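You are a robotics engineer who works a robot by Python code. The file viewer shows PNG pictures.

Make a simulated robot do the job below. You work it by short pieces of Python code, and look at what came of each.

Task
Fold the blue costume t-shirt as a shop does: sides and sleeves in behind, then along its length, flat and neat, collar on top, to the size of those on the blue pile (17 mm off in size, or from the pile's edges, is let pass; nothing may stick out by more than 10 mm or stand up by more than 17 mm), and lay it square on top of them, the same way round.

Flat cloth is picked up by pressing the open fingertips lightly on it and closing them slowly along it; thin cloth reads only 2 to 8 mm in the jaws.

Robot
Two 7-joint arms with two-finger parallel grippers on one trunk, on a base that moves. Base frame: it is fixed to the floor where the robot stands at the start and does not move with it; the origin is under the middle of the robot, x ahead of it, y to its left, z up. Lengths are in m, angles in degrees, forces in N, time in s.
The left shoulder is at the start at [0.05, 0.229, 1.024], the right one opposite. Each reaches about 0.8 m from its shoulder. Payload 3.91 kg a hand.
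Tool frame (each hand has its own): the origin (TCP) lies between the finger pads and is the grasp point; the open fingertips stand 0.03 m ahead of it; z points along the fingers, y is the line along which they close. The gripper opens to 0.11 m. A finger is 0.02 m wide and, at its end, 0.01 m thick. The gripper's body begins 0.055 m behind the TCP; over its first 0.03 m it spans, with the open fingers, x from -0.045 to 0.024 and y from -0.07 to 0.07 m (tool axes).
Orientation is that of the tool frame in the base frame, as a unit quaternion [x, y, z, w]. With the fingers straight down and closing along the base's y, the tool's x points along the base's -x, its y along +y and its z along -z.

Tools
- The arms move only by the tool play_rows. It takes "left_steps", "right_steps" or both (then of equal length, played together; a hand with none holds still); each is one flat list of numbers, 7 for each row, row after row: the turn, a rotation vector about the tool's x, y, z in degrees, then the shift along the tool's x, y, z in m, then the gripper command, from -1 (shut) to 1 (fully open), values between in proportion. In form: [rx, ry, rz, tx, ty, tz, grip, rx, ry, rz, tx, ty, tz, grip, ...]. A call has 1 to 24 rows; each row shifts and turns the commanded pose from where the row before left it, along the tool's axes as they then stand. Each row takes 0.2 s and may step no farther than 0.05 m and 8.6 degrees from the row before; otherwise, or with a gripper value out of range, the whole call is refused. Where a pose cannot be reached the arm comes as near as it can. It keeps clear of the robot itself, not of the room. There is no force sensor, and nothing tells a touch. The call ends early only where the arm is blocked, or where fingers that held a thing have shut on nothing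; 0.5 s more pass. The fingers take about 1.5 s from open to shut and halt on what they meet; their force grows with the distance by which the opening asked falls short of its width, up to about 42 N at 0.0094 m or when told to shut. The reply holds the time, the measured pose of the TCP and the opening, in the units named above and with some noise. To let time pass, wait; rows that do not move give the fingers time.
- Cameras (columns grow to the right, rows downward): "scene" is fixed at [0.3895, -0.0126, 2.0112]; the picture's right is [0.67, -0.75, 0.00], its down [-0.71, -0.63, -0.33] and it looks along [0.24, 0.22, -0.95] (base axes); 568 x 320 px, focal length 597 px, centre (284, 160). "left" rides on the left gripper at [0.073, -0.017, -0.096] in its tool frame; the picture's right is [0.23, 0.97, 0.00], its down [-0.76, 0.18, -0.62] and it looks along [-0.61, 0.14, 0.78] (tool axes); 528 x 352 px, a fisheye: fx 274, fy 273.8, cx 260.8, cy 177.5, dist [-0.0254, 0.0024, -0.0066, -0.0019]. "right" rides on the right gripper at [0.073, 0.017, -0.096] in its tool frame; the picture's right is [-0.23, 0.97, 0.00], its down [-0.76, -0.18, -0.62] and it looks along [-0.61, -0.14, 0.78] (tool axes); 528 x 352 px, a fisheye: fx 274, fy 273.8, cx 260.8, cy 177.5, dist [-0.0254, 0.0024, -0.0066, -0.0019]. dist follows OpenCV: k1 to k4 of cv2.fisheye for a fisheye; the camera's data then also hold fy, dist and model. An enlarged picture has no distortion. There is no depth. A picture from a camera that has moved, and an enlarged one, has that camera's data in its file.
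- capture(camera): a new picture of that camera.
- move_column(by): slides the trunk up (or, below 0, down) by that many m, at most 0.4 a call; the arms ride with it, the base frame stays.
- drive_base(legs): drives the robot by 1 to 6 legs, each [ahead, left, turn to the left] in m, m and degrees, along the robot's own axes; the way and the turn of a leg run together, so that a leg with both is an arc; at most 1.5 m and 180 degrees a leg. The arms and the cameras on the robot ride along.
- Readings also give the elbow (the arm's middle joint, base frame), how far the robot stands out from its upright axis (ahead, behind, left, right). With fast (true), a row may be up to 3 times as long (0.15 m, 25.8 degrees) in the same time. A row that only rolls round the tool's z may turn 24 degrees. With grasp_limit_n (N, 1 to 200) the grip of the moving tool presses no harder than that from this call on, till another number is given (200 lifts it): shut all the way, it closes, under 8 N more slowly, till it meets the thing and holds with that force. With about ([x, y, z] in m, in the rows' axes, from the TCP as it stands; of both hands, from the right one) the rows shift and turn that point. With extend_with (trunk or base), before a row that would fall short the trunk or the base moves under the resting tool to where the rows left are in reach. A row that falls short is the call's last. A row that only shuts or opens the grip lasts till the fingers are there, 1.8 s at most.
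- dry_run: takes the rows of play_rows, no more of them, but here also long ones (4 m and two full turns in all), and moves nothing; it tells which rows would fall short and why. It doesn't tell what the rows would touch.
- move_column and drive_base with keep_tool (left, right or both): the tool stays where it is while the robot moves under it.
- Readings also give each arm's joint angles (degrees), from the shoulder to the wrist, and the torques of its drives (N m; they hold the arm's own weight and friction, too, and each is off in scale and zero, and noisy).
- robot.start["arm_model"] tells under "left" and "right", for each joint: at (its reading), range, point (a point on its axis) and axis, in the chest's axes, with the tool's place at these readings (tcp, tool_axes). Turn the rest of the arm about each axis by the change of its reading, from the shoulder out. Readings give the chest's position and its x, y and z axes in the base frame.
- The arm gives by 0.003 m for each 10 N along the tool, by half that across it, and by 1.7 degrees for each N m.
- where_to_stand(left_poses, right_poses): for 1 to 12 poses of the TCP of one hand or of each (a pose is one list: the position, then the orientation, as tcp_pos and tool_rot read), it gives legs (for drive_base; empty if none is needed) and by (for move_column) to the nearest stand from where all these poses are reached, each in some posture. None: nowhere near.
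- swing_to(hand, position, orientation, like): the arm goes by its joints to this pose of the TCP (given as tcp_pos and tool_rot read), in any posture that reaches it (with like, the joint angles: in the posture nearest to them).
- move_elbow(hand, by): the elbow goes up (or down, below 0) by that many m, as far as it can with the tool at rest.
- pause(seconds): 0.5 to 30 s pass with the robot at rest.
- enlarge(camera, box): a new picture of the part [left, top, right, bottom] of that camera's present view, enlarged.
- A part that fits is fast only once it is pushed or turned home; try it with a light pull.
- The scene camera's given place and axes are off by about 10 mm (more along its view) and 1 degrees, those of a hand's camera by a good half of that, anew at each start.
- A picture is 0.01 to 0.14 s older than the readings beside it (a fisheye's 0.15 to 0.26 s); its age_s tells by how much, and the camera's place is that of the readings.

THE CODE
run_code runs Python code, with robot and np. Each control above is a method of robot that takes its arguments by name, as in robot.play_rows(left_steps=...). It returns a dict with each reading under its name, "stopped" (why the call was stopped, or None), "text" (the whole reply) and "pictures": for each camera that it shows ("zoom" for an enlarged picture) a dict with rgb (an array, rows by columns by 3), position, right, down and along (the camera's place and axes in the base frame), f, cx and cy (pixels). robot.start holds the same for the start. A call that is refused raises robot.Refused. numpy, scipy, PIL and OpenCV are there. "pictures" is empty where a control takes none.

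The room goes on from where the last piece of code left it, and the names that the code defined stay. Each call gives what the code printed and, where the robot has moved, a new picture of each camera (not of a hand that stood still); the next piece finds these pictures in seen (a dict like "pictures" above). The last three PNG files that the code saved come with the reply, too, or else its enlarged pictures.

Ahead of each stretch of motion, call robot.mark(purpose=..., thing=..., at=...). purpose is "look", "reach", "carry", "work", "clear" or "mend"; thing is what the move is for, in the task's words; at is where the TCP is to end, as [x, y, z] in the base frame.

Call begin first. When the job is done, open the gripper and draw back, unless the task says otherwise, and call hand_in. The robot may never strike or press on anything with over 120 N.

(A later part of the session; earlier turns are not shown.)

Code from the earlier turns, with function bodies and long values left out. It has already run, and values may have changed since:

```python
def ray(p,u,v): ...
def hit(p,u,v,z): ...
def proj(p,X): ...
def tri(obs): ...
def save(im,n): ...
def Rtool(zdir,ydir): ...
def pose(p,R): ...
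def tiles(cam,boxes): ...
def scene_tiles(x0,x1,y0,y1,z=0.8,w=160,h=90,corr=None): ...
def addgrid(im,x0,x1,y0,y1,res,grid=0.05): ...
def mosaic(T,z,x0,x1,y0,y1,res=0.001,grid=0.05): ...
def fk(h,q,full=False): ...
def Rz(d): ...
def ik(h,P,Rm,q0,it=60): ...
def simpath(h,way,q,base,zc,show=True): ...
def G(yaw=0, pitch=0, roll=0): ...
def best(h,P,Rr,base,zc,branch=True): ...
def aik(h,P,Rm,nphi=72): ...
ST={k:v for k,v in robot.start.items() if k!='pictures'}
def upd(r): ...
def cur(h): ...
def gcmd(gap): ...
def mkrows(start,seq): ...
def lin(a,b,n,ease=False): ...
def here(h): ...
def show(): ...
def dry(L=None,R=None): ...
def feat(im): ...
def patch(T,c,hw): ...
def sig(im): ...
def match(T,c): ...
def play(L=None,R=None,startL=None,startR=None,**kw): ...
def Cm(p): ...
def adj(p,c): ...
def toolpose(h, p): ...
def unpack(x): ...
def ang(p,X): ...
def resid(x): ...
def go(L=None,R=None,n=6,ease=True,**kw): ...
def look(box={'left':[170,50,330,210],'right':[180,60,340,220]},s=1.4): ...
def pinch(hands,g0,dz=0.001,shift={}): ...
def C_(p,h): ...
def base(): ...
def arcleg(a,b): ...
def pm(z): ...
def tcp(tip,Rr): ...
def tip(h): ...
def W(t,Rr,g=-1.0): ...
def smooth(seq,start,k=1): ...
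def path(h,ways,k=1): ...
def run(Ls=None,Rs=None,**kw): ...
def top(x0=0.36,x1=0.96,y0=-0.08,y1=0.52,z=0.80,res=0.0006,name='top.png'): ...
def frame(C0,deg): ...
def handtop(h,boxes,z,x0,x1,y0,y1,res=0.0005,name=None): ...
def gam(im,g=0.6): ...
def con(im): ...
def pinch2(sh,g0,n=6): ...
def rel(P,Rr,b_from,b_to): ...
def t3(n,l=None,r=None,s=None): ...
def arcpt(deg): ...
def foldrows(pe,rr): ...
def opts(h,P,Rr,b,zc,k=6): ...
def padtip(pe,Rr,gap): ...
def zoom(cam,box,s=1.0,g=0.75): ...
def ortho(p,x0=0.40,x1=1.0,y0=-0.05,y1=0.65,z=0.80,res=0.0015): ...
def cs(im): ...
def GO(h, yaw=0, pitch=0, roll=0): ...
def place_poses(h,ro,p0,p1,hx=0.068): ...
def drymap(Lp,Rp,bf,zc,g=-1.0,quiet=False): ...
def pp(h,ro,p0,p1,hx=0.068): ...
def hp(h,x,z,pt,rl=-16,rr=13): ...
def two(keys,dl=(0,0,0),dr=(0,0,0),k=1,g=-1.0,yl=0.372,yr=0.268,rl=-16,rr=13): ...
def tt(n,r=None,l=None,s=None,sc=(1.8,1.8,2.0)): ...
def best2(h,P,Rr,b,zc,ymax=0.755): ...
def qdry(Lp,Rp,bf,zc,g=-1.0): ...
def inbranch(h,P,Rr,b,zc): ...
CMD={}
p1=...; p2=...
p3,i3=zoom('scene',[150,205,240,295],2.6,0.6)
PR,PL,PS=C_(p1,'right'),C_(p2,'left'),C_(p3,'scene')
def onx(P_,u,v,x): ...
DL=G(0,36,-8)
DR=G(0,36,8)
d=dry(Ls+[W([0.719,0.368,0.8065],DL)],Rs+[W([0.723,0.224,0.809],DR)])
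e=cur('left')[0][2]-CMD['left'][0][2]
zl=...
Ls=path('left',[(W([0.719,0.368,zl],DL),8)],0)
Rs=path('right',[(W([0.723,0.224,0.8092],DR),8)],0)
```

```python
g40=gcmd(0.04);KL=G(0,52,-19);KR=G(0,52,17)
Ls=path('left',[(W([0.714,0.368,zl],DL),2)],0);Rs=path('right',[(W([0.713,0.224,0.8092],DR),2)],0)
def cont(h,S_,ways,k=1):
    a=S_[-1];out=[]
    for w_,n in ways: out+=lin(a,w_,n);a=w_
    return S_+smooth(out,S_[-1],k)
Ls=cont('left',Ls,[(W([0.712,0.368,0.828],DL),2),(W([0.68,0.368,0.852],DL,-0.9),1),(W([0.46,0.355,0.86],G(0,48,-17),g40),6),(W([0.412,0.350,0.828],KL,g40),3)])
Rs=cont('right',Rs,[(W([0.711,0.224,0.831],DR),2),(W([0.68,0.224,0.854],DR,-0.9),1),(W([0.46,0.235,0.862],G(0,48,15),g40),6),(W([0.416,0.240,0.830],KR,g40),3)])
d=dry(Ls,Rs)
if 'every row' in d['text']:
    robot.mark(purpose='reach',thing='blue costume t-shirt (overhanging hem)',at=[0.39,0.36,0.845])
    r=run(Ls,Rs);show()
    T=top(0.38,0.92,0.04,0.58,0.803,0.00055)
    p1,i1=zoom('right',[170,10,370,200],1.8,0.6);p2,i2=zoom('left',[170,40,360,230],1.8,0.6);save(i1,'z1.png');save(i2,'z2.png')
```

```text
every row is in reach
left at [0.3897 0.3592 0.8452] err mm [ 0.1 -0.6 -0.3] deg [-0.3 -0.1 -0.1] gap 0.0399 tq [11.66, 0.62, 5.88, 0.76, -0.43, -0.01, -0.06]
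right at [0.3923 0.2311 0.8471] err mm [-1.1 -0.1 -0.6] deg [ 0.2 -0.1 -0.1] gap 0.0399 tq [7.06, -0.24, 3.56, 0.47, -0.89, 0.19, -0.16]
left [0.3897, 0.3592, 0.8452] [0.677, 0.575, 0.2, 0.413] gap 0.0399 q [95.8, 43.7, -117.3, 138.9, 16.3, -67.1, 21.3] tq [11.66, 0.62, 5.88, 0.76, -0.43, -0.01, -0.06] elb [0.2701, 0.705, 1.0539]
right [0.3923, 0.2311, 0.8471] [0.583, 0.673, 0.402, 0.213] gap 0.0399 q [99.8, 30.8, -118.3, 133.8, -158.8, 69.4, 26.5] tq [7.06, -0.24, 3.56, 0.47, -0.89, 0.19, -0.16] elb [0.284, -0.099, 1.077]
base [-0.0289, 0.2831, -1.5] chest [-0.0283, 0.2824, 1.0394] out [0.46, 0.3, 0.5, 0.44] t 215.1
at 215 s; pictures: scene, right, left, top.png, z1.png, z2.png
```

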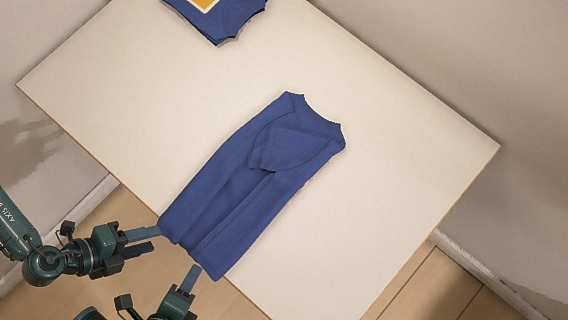

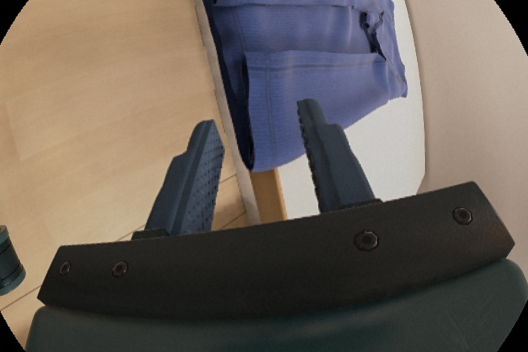

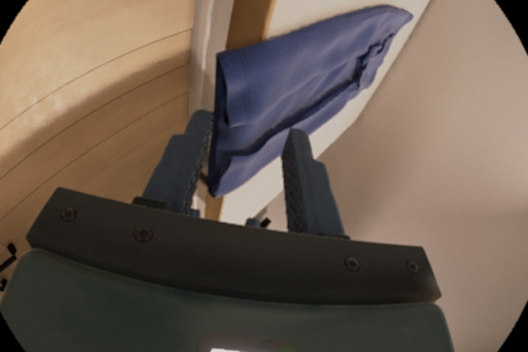

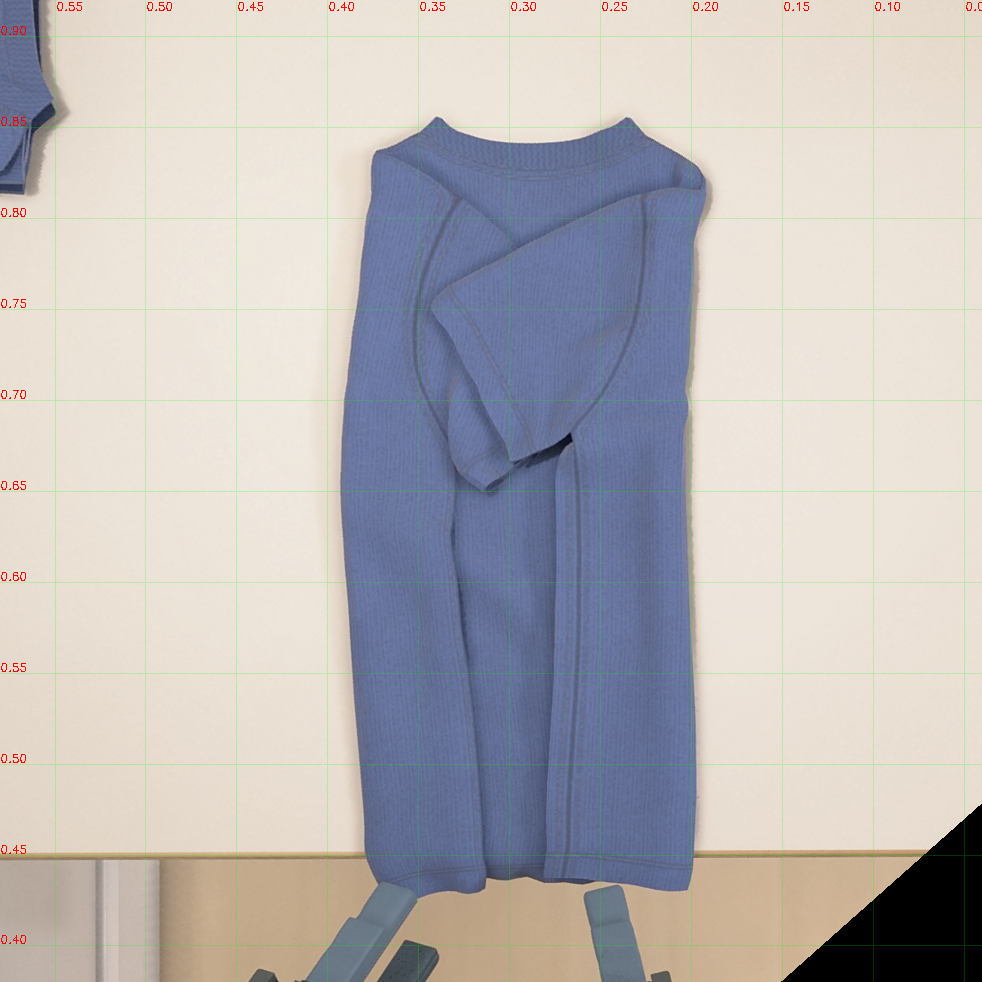

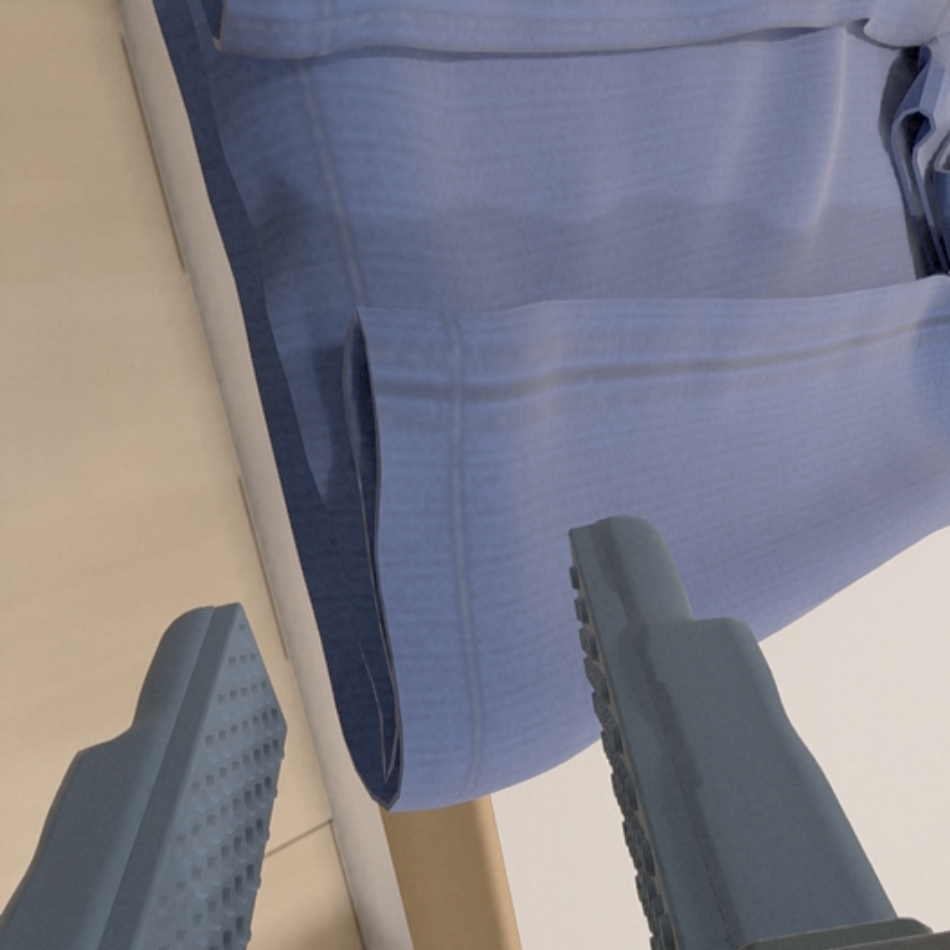

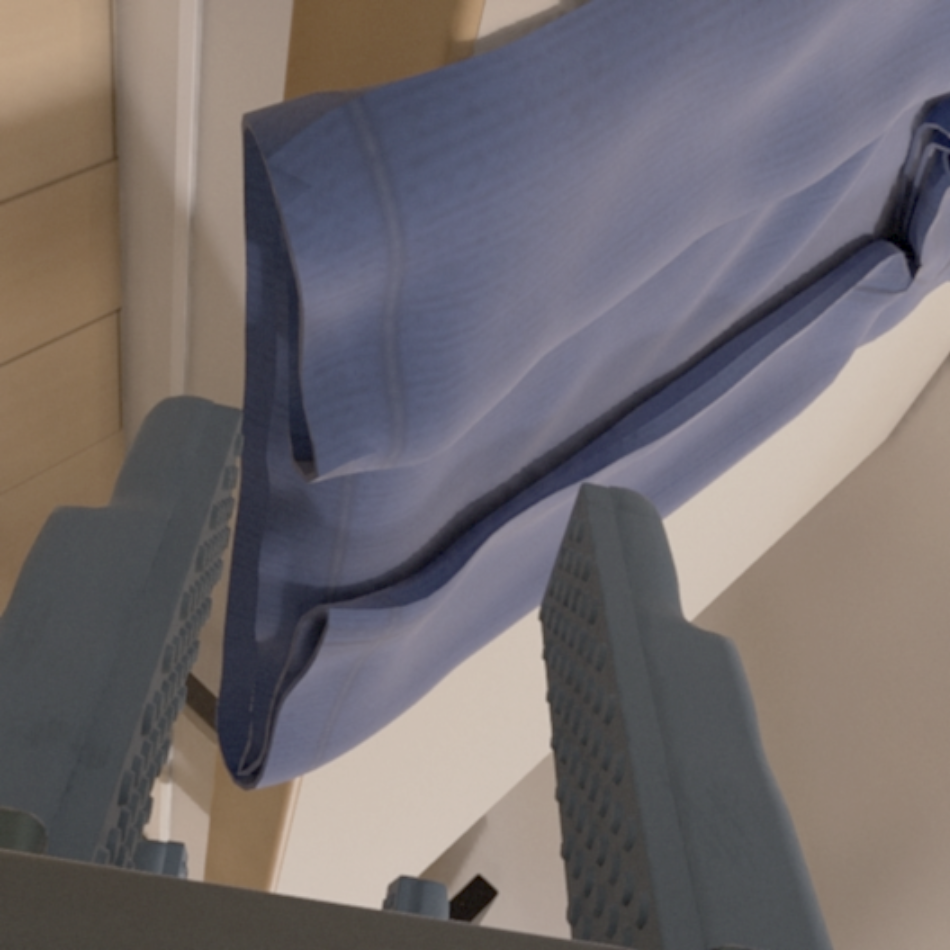

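```python
PR,PL=C_(p1,'right'),C_(p2,'left');print(PR['position'],PL['position'])
def onx(P_,u,v,x):
    d=ray(P_,u,v);return (P_['position']+d*(x-P_['position'][0])/d[0]).round(4)
print('table edge R',hit(PR,505/1.8,880/1.8,0.7965),hit(PR,492/1.8,800/1.8,0.7965),'bottom',onx(PR,400/1.8,880/1.8,0.449))
print('table edge L',hit(PL,482/1.8,15/1.8,0.7965),hit(PL,290/1.8,830/1.8,0.7965),'bottom',onx(PL,290/1.8,40/1.8,0.449))
for n,P_,uv in (('R front',PR,(275,470)),('R front',PR,(310,620)),('R back',PR,(320,495)),('R flap',PR,(380,500)),('R corner',PR,(390,805)),('L front',PL,(245,330)),('L flap',PL,(303,350)),('L corner',PL,(246,120))):
    print(n,[onx(P_,uv[0]/1.8,uv[1]/1.8,x)[1:] for x in (0.425,0.43,0.435,0.44)])
for h,P_ in (('right',PR),('left',PL)):
    p,r_=cur(h);g=ST[h+'_finger_gap']/2
    for sx in(-1,1):
        for sy in (-1,1):
            X=p+r_.apply([0.01*sx,g*sy,0.03]);print(h,X.round(4),(proj(P_,X)*1.8).round())
```

```text
[0.31866049 0.26306204 0.92312569] [0.32834298 0.46096748 0.87985915]
table edge R [0.45654124 0.18004251 0.7965    ] [0.45757126 0.19643998 0.7965    ] bottom [0.449  0.1808 0.7752]
table edge L [0.44937379 0.38581098 0.7965    ] [0.45020045 0.151354   0.7965    ] bottom [0.449  0.3662 0.7661]
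R front [array([0.2624, 0.7974]), array([0.2624, 0.7915]), array([0.2623, 0.7856]), array([0.2623, 0.7797])]
R front [array([0.24  , 0.7966]), array([0.239 , 0.7907]), array([0.2379, 0.7848]), array([0.2368, 0.7788])]
R back [array([0.2578, 0.8057]), array([0.2575, 0.8002]), array([0.2573, 0.7947]), array([0.257 , 0.7891])]
R flap [array([0.2557, 0.8173]), array([0.2553, 0.8123]), array([0.255 , 0.8073]), array([0.2546, 0.8023])]
R corner [array([0.2096, 0.8044]), array([0.2071, 0.7989]), array([0.2046, 0.7933]), array([0.202 , 0.7877])]
L front [array([0.3408, 0.7859]), array([0.3346, 0.781 ]), array([0.3284, 0.7761]), array([0.3221, 0.7713])]
L flap [array([0.3458, 0.7971]), array([0.3398, 0.7929]), array([0.3339, 0.7886]), array([0.3279, 0.7843])]
L corner [array([0.3718, 0.7829]), array([0.3672, 0.7778]), array([0.3626, 0.7728]), array([0.358 , 0.7678])]
right [0.405  0.2304 0.8119] [295. 724.]
right [0.4295 0.2303 0.8435] [588. 667.]
right [0.4004 0.2495 0.8156] [247. 591.]
right [0.4249 0.2494 0.8471] [567. 523.]
left [0.3973 0.3398 0.8141] [232. 552.]
left [0.4217 0.3399 0.8456] [534. 611.]
left [0.4024 0.3587 0.81  ] [252. 408.]
left [0.4269 0.3588 0.8415] [579. 479.]
at 215 s; pictures: none, as the robot has not moved
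```

```python
def lowp(x,y,z,g,Rr,shut=False):
    n=Rr.apply([0,1,0]);n=n if n[2]>0 else -n
    return W(np.array([x,y,z])+n*g/2,Rr,-1.0 if shut else gcmd(g))
Ls=path('left',[(lowp(0.412,0.352,0.786,0.066,KL),3),(lowp(0.441,0.345,0.765,0.066,KL),3)],0)
Rs=path('right',[(lowp(0.414,0.241,0.790,0.066,KR),3),(lowp(0.443,0.248,0.770,0.066,KR),3)],0)
d=dry(Ls,Rs)
if 'every row' in d['text']:
    robot.mark(purpose='reach',thing='blue costume t-shirt (overhanging hem)',at=[0.44,0.355,0.808])
    r=run(Ls,Rs)
    look({'left':[150,50,340,230],'right':[160,40,350,220]},1.4)
```

```text
every row is in reach
left at [0.4384 0.3543 0.8086] err mm [-0.6 -0.5  0.1] deg [-0.4 -0.  -0. ] gap 0.0665 tq [13.85, 0.77, 6.89, 0.89, -0.34, -0.18, -0.09]
right at [0.4398 0.2389 0.8132] err mm [-0.9 -0.3 -0.5] deg [-0.   0.  -0.1] gap 0.0665 tq [7.18, 0.31, 3.62, 0.56, -0.79, 0.16, -0.17]
at 217 s; pictures: scene, right, left, look.png
```

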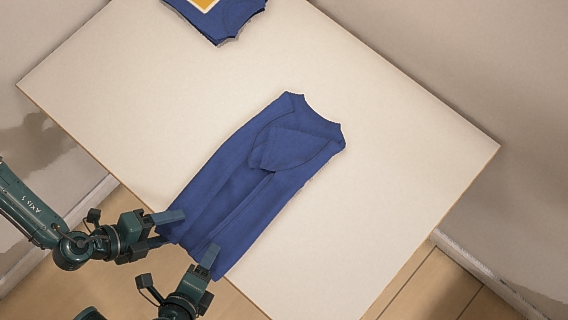

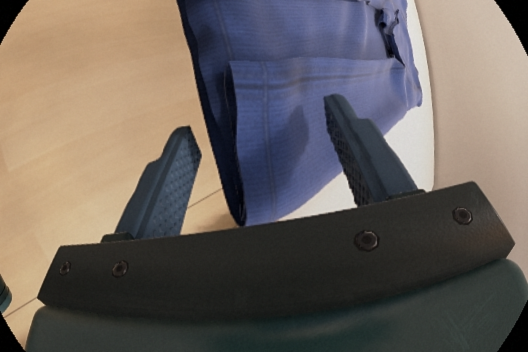

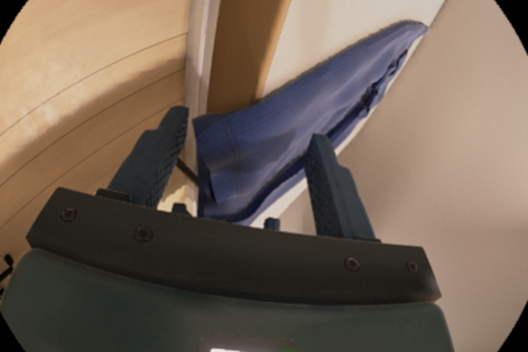

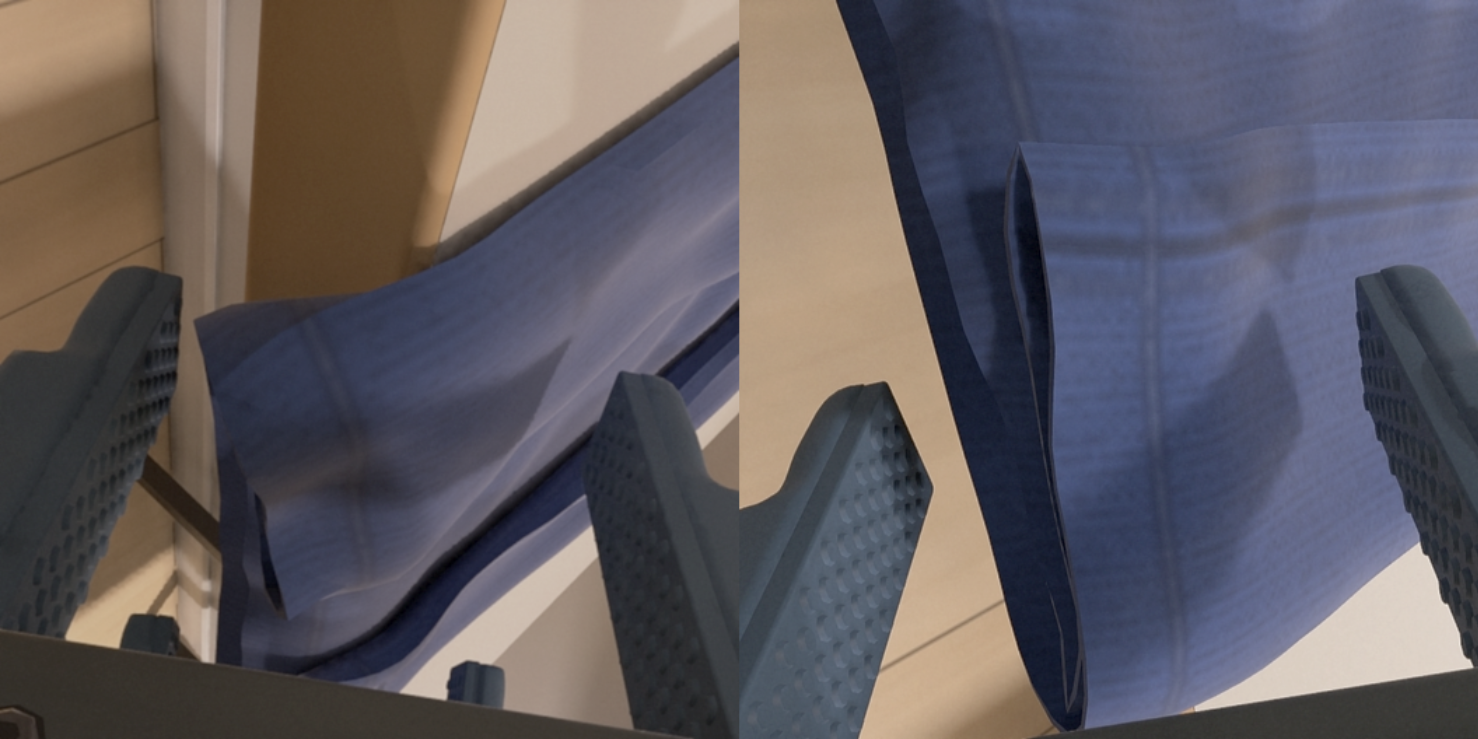

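```python
def xz(Pa,ua,Pb,ub):
    A=[];b_=[]
    for P_,u in ((Pa,ua),(Pb,ub)):
        d=ray(P_,*u);n=np.array([-d[2],d[0]]);A.append(n);b_.append(n@P_['position'][[0,2]])
    X=np.linalg.solve(A,b_);return X.round(4),onx(Pa,*ua,X[0])[1],onx(Pb,*ub,X[0])[1]
zr_=C_(robot.enlarge(camera='right',box=[160,40,350,220])['pictures']['zoom'],'right');zl_=C_(robot.enlarge(camera='left',box=[150,50,340,230])['pictures']['zoom'],'left')
k=1.4;o=739
print('R front',xz(PR,(295/1.8,550/1.8),zr_,((975-o)/k,480/k)))
print('R flap',xz(PR,(378/1.8,560/1.8),zr_,((1053-o)/k,400/k)))
print('R flap corner',tri([(PR,357/1.8,310/1.8),(zr_,(1020-o)/k,145/k)]))
print('L front',xz(PL,(246/1.8,300/1.8),zl_,(218/k,450/k)))
print('L flap corner',tri([(PL,313/1.8,478/1.8),(zl_,287/k,615/k)]))
print('L corner',tri([(PL,246/1.8,118/1.8),(zl_,196/k,320/k)]))
print('L table edge',xz(PL,(482/1.8,15/1.8),zl_,(470/k,140/k)))
```

```text
R front (array([0.453 , 0.7642]), np.float64(0.2475), np.float64(0.2354))
R flap (array([0.4744, 0.7637]), np.float64(0.2407), np.float64(0.2429))
R flap corner (array([0.45312487, 0.28225173, 0.79389063]), [array([1.1, 2. ]), array([-1.9, -3.2])])
L front (array([0.4612, 0.7502]), np.float64(0.303), np.float64(0.2795))
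L flap corner (array([0.42757709, 0.32213348, 0.80244047]), [array([4.9, 0.9]), array([-6.2, -0.8])])
L corner (array([0.42853941, 0.36909735, 0.78044034]), [array([3.5, 1.7]), array([-4.9, -1.8])])
L table edge (array([0.4166, 0.8191]), np.float64(0.4062), np.float64(0.4245))
at 217 s; pictures: 791_zoom.png, 792_zoom.png
```

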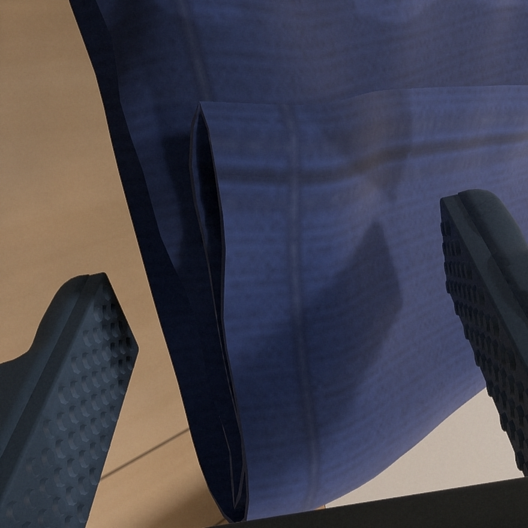

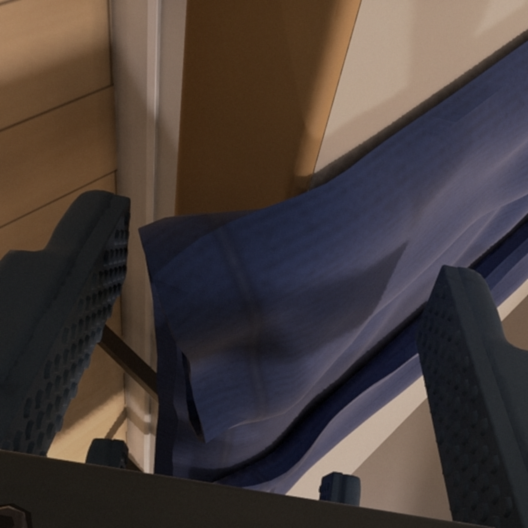

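```python
Ls=path('left',[(lowp(0.443,0.345,0.778,0.058,KL),1),(lowp(0.443,0.345,0.795,0.042,KL),2),(lowp(0.443,0.345,0.803,0.014,KL),3),(lowp(0.444,0.345,0.806,0.004,KL,True),1),(lowp(0.444,0.345,0.806,0.004,KL,True),1)],0)
Rs=path('right',[(lowp(0.446,0.248,0.782,0.058,KR),1),(lowp(0.446,0.248,0.800,0.042,KR),2),(lowp(0.448,0.248,0.809,0.014,KR),3),(lowp(0.449,0.248,0.812,0.004,KR,True),1),(lowp(0.449,0.248,0.812,0.004,KR,True),1)],0)
robot.mark(purpose='reach',thing='blue costume t-shirt (overhanging hem)',at=[0.423,0.355,0.825])
r=run(Ls,Rs)
look({'left':[170,50,330,210],'right':[170,30,340,200]},1.4)
p3,i3=zoom('scene',[150,205,240,295],2.2,0.6);save(i3,'z3.png')
```

```text
left at [0.4227 0.354  0.8255] err mm [-0.2 -0.8  0.5] deg [-0.4  0.2  0. ] gap 0.0053 tq [12.63, -0.06, 6.51, 0.53, -0.36, -0.07, -0.05]
right at [0.4268 0.2391 0.831 ] err mm [-0.8 -0.1 -0.2] deg [ 0.   0.1 -0. ] gap 0.0057 tq [8.1, -0.41, 3.53, 0.06, -0.6, 0.16, -0.22]
at 219 s; pictures: scene, right, left, look.png, z3.png
```

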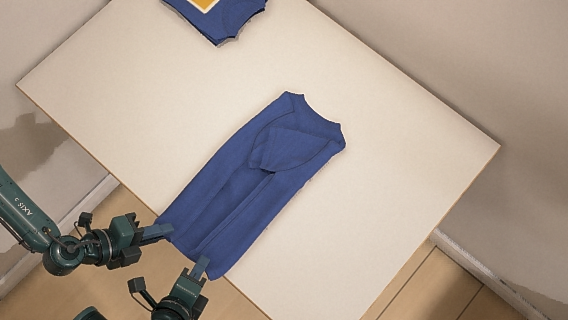

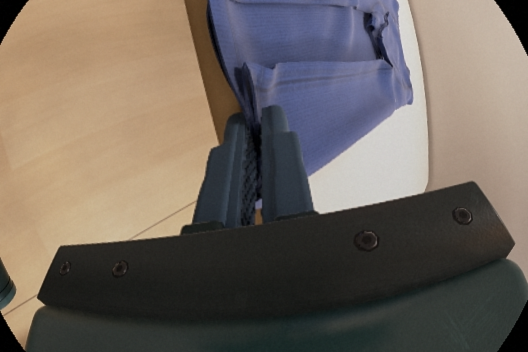

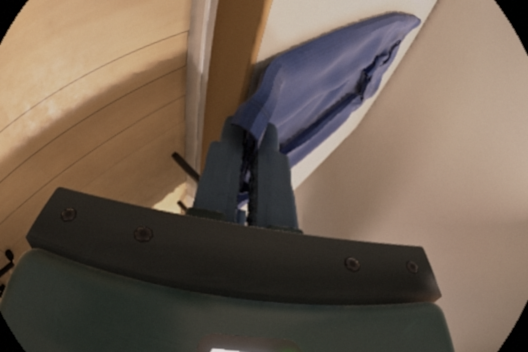

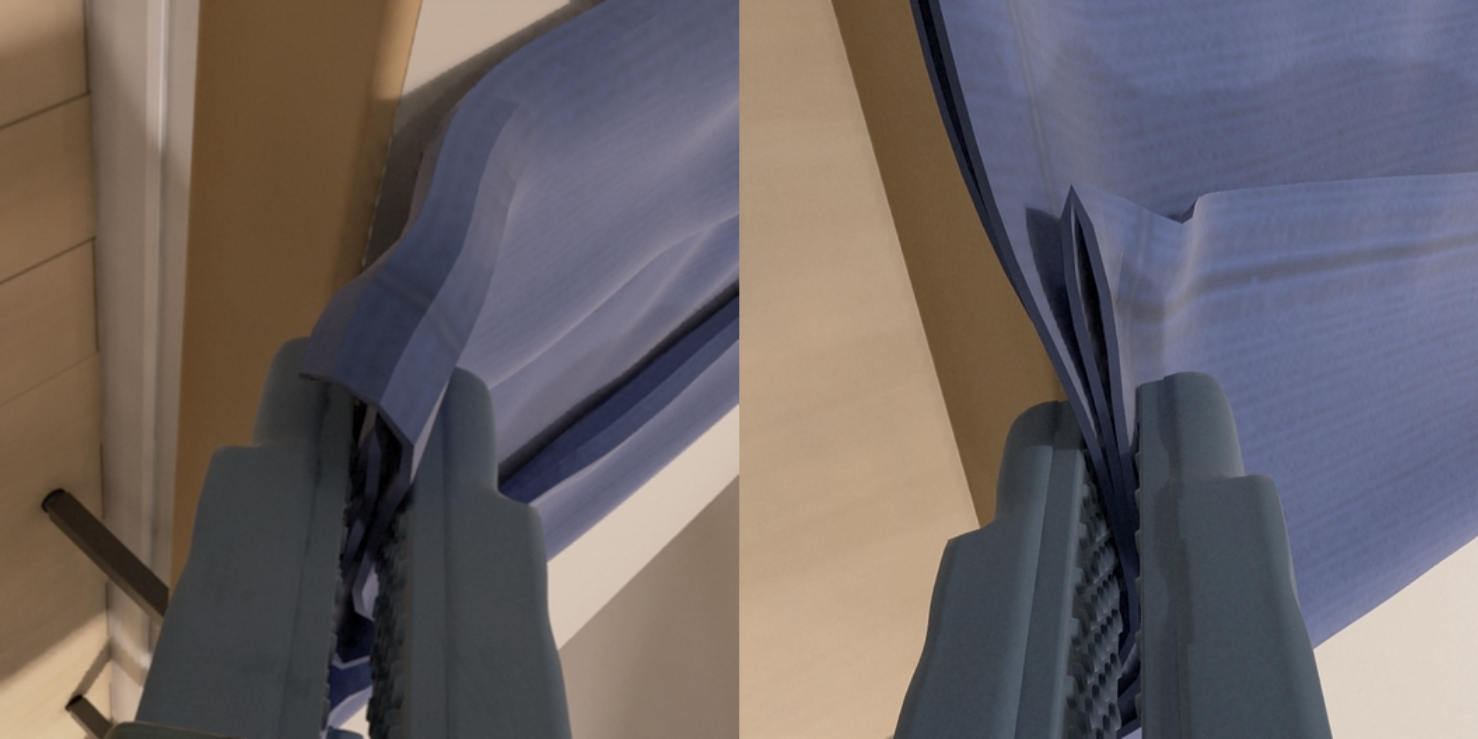

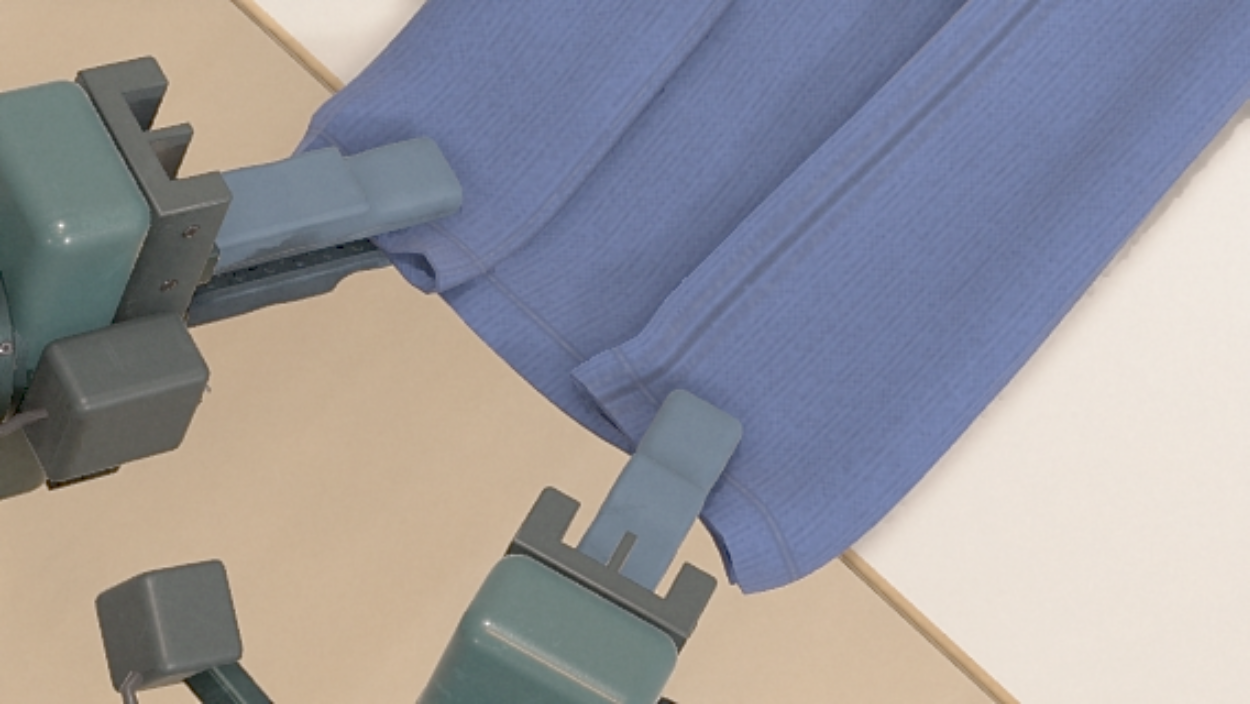

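```python
Ls,Rs=two([(0.455,0.836,42,2),(0.487,0.881,30,2),(0.53,0.929,20,2),(0.575,0.969,15,2),(0.617,0.987,14,3)],dr=(0.005,0,0.005),yl=0.346,yr=0.246,rl=-18,rr=16)
d=dry(Ls,Rs)
if 'every row' in d['text']:
    robot.mark(purpose='work',thing='blue costume t-shirt (fold along its length)',at=[0.61,0.355,1.015])
    r=run(Ls,Rs)
    if not r['stopped'] and min(ST['left_finger_gap'],ST['right_finger_gap'])>0.002:
        r=upd(robot.move_column(by=0.10,keep_tool='both'));CMD={}
        r=upd(robot.drive_base(legs=[[0.30,0,0]],keep_tool='both'))
    show();print(tip('left'),tip('right'))
    T=top(0.48,0.98,0.06,0.56,0.805,0.0005)
    look({'left':[170,0,450,230],'right':[180,0,460,220]},1.4)
```

```text
every row is in reach
left at [0.6098 0.3551 1.0149] err mm [-0.3 -0.2  0.2] deg [-0.4  0.   0. ] gap 0.0053 tq [19.33, 0.57, 5.57, -1.25, 0.14, 0.4, -0.06]
right at [0.6146 0.238  1.0198] err mm [-0.4  0.3 -0.2] deg [0.1 0.1 0.2] gap 0.0053 tq [11.22, 1.34, 1.67, -1.47, 0.07, -0.3, -0.21]
left [0.6119, 0.3532, 1.014] [0.707, 0.68, -0.027, 0.194] gap 0.0053 q [122.0, 45.9, -110.9, 137.2, 93.0, -58.0, 0.5] tq [11.08, -0.97, 5.84, -1.38, -0.02, 0.24, -0.06] elb [0.5339, 0.7038, 1.254]
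right [0.6152, 0.2356, 1.0194] [0.685, 0.705, 0.184, -0.01] gap 0.0053 q [122.1, 30.2, -108.5, 129.3, -84.8, 57.0, 4.7] tq [6.79, -0.61, 2.82, -1.71, -0.25, -0.17, -0.22] elb [0.549, -0.104, 1.2811]
base [0.2699, 0.2735, -1.6] chest [0.2724, 0.2737, 1.1384] out [0.39, 0.3, 0.5, 0.43] t 230.9
[0.61866571 0.34387465 0.98630049] [0.62233793 0.24379251 0.99143694]
at 231 s; pictures: scene, right, left, top.png, look.png
```

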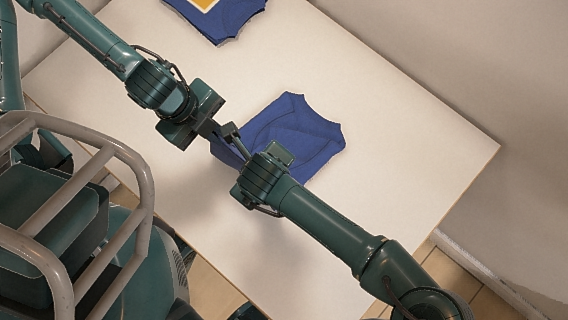

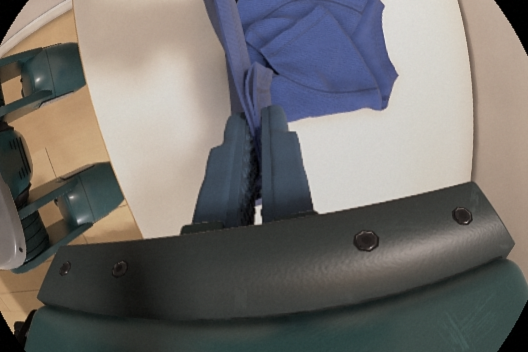

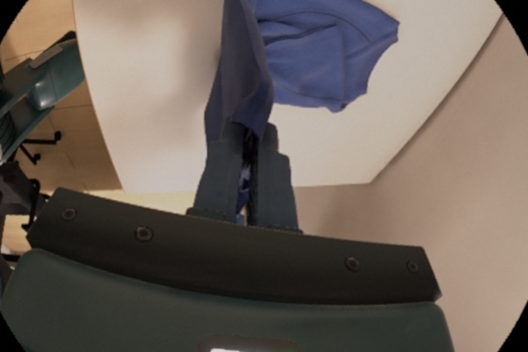

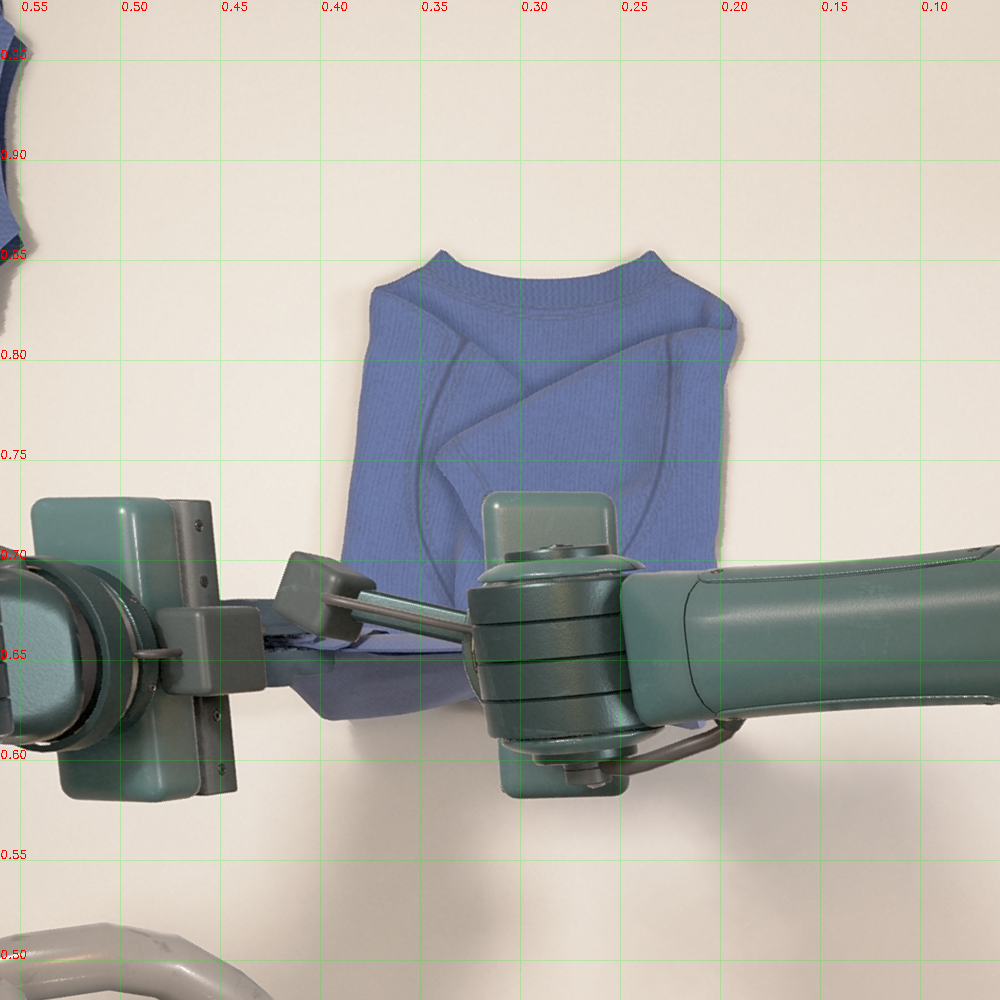

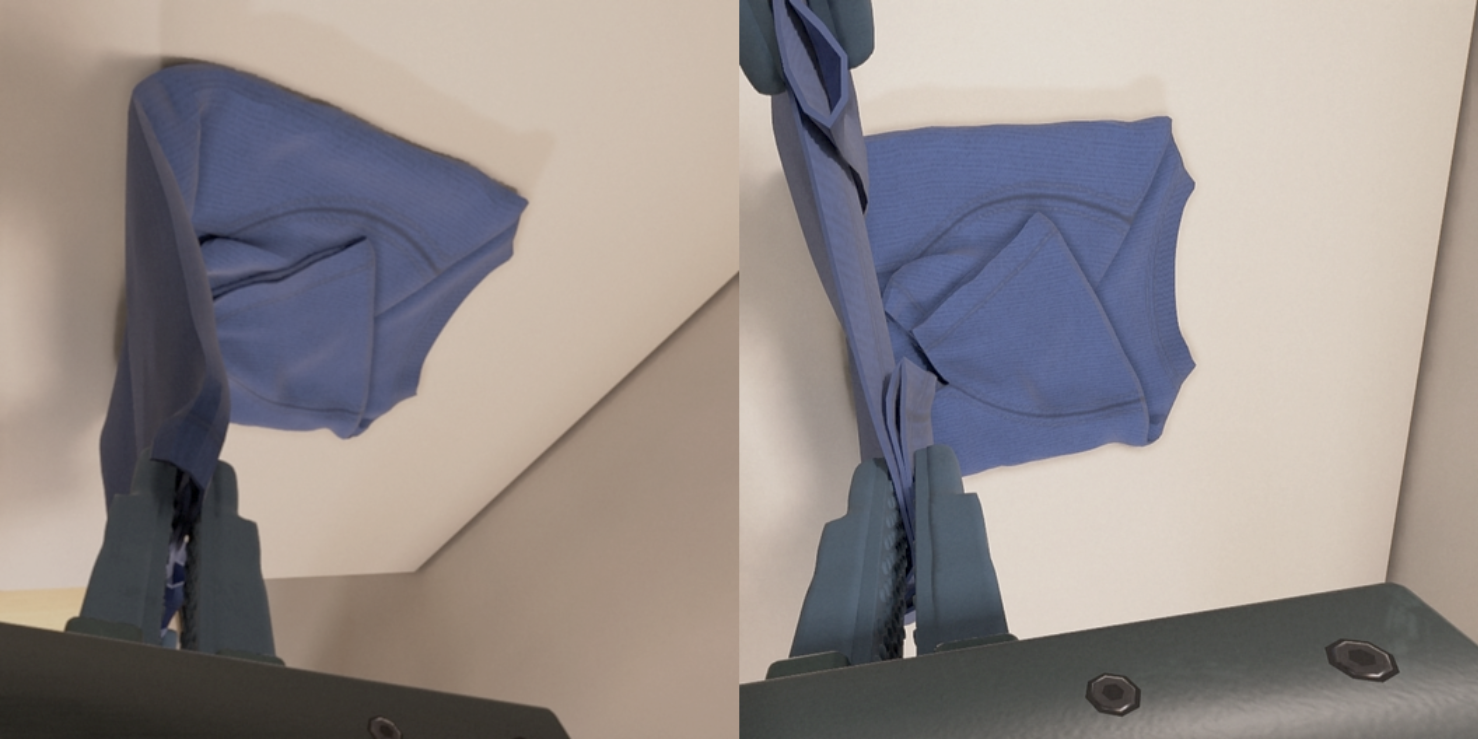

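```python
Ls,Rs=two([(0.675,0.979,0,3),(0.730,0.951,-11,3),(0.768,0.914,-16,3),(0.791,0.875,-17,3)],dr=(0.007,0,0.004),yl=0.344,yr=0.243,rl=-18,rr=16)
d=dry(Ls,Rs)
if 'every row' in d['text']:
    robot.mark(purpose='work',thing='blue costume t-shirt (fold along its length)',at=[0.815,0.352,0.853])
    r=run(Ls,Rs);show()
    T=top(0.52,0.97,0.07,0.52,0.805,0.00045)
    look({'left':[70,0,380,230],'right':[90,0,400,220]},1.4)
```

```text
every row is in reach
left at [0.7987 0.3526 0.9028] err mm [-0.6 -0.7  0.5] deg [ 0.1 -0.4 -0.1] gap 0.0053 tq [19.45, 1.07, 6.27, -0.64, 0.24, -0.06, 0.04]
right at [0.8057 0.2351 0.9061] err mm [-0.7  0.4 -0.5] deg [-0.   0.1  0.2] gap 0.0053 tq [10.66, 1.28, 3.15, -0.7, 0.37, -0.03, -0.18]
left [0.7987, 0.3526, 0.9028] [0.676, 0.707, -0.21, 0.008] gap 0.0053 q [93.4, 23.2, -108.9, 66.4, 125.2, -76.0, -50.5] tq [19.45, 1.07, 6.27, -0.64, 0.24, -0.06, 0.04] elb [0.6249, 0.5962, 1.1489]
right [0.8057, 0.2351, 0.9061] [0.706, 0.679, -0.007, -0.201] gap 0.0053 q [90.9, 8.6, -105.6, 52.4, -56.4, 81.3, -51.2] tq [10.66, 1.28, 3.15, -0.7, 0.37, -0.03, -0.18] elb [0.6241, 0.0061, 1.1381]
base [0.2699, 0.2735, -1.6] chest [0.2724, 0.2737, 1.1383] out [0.64, 0.3, 0.4, 0.33] t 233.9
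at 234 s; pictures: scene, right, left, top.png, look.png
```

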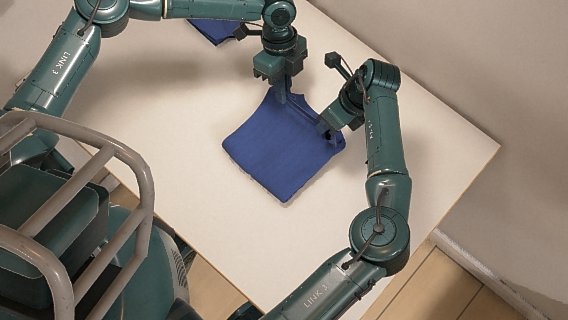

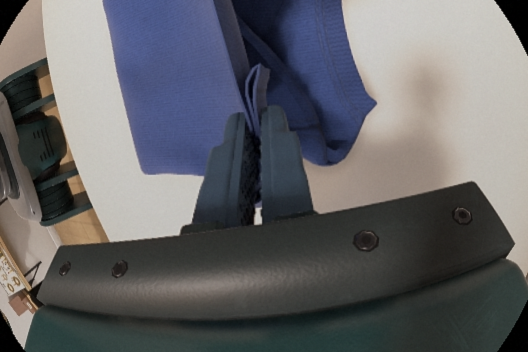

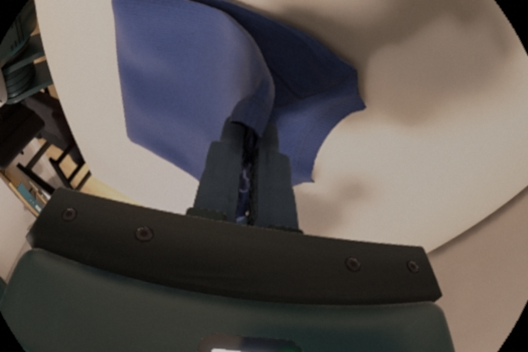

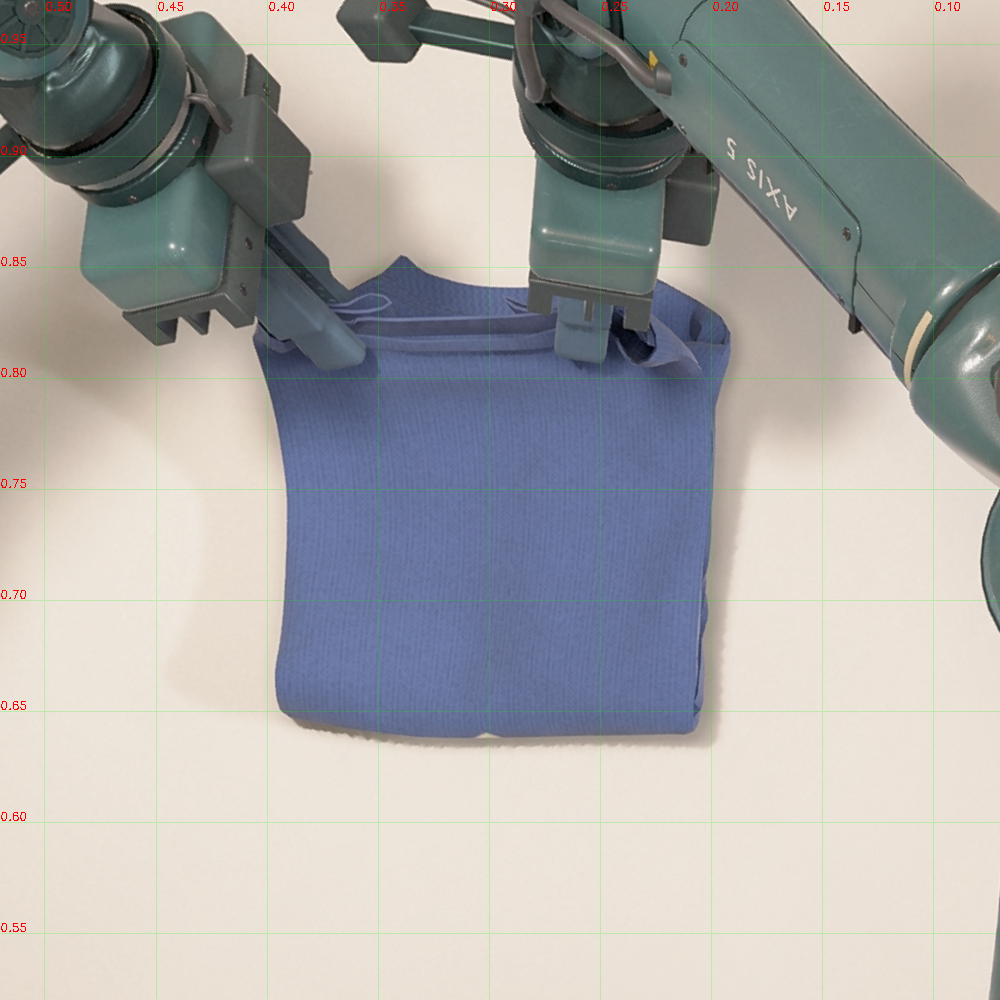

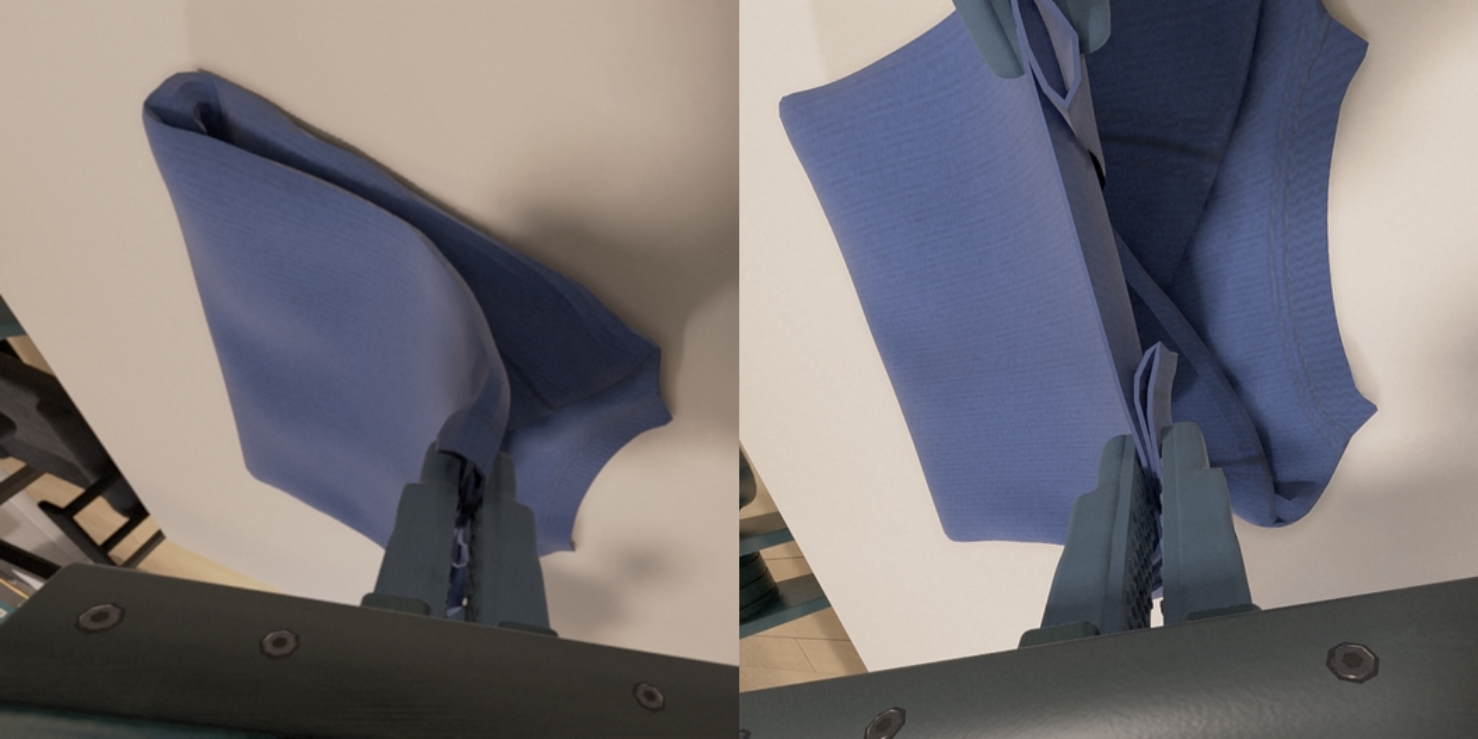

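```python
g18=gcmd(0.018)
def seq(h,y,ro,dx,dz):
    K=lambda x,z,pt,g=-1.0,dy=0:W([x+dx,y+dy,z+dz],G(0,pt,ro),g)
    sg=1 if h=='left' else -1
    S_=path(h,[(K(0.806,0.846,-18),2),(K(0.814,0.821,-18),3)],1)
    return cont(h,S_,[(K(0.821,0.823,-16,g18),2),(K(0.845,0.821,-9,g18),2),(K(0.872,0.824,-1,g18),2),(K(0.878,0.85,4,g18,0.004*sg),1),(K(0.875,0.885,6,g18,0.012*sg),2)],0)
Ls=seq('left',0.343,-18,0,0);Rs=seq('right',0.241,16,0.007,0.003)
d=dry(Ls,Rs)
if 'every row' in d['text']:
    robot.mark(purpose='work',thing='blue costume t-shirt (lay the hem down and stroke it flat)',at=[0.872,0.364,0.913])
    r=run(Ls,Rs);show()
    T=top(0.52,0.97,0.07,0.52,0.805,0.00045)
    p1,i1=zoom('right',[20,0,300,230],1.8,0.6);p2,i2=zoom('left',[0,0,280,220],1.8,0.6);save(i1,'z1.png');save(i2,'z2.png')
```

```text
every row is in reach
left at [0.8718 0.3641 0.9136] err mm [-0.2 -0.2  0.2] deg [-0.1 -0.3 -0.2] gap 0.0182 tq [18.77, 0.07, 6.88, -1.19, 0.24, 0.21, -0.08]
right at [0.8791 0.2201 0.9163] err mm [ 0.1 -0.6 -0.4] deg [-0.1 -0.1  0. ] gap 0.0182 tq [10.6, -0.27, 2.73, -1.37, 0.41, -0.2, -0.26]
left [0.8718, 0.3641, 0.9136] [0.704, 0.69, -0.073, 0.149] gap 0.0182 q [96.8, 24.4, -111.8, 67.3, 114.3, -58.9, -53.7] tq [18.77, 0.07, 6.88, -1.19, 0.24, 0.21, -0.08] elb [0.622, 0.603, 1.1659]
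right [0.8791, 0.2201, 0.9163] [0.694, 0.705, 0.135, -0.061] gap 0.0182 q [95.1, 10.6, -110.5, 54.8, -64.7, 62.6, -54.5] tq [10.6, -0.27, 2.73, -1.37, 0.41, -0.2, -0.26] elb [0.6209, -0.005, 1.1589]
base [0.2698, 0.2735, -1.6] chest [0.2727, 0.2738, 1.1389] out [0.66, 0.3, 0.41, 0.34] t 237.4
at 237 s; pictures: scene, right, left, top.png, z1.png, z2.png
```

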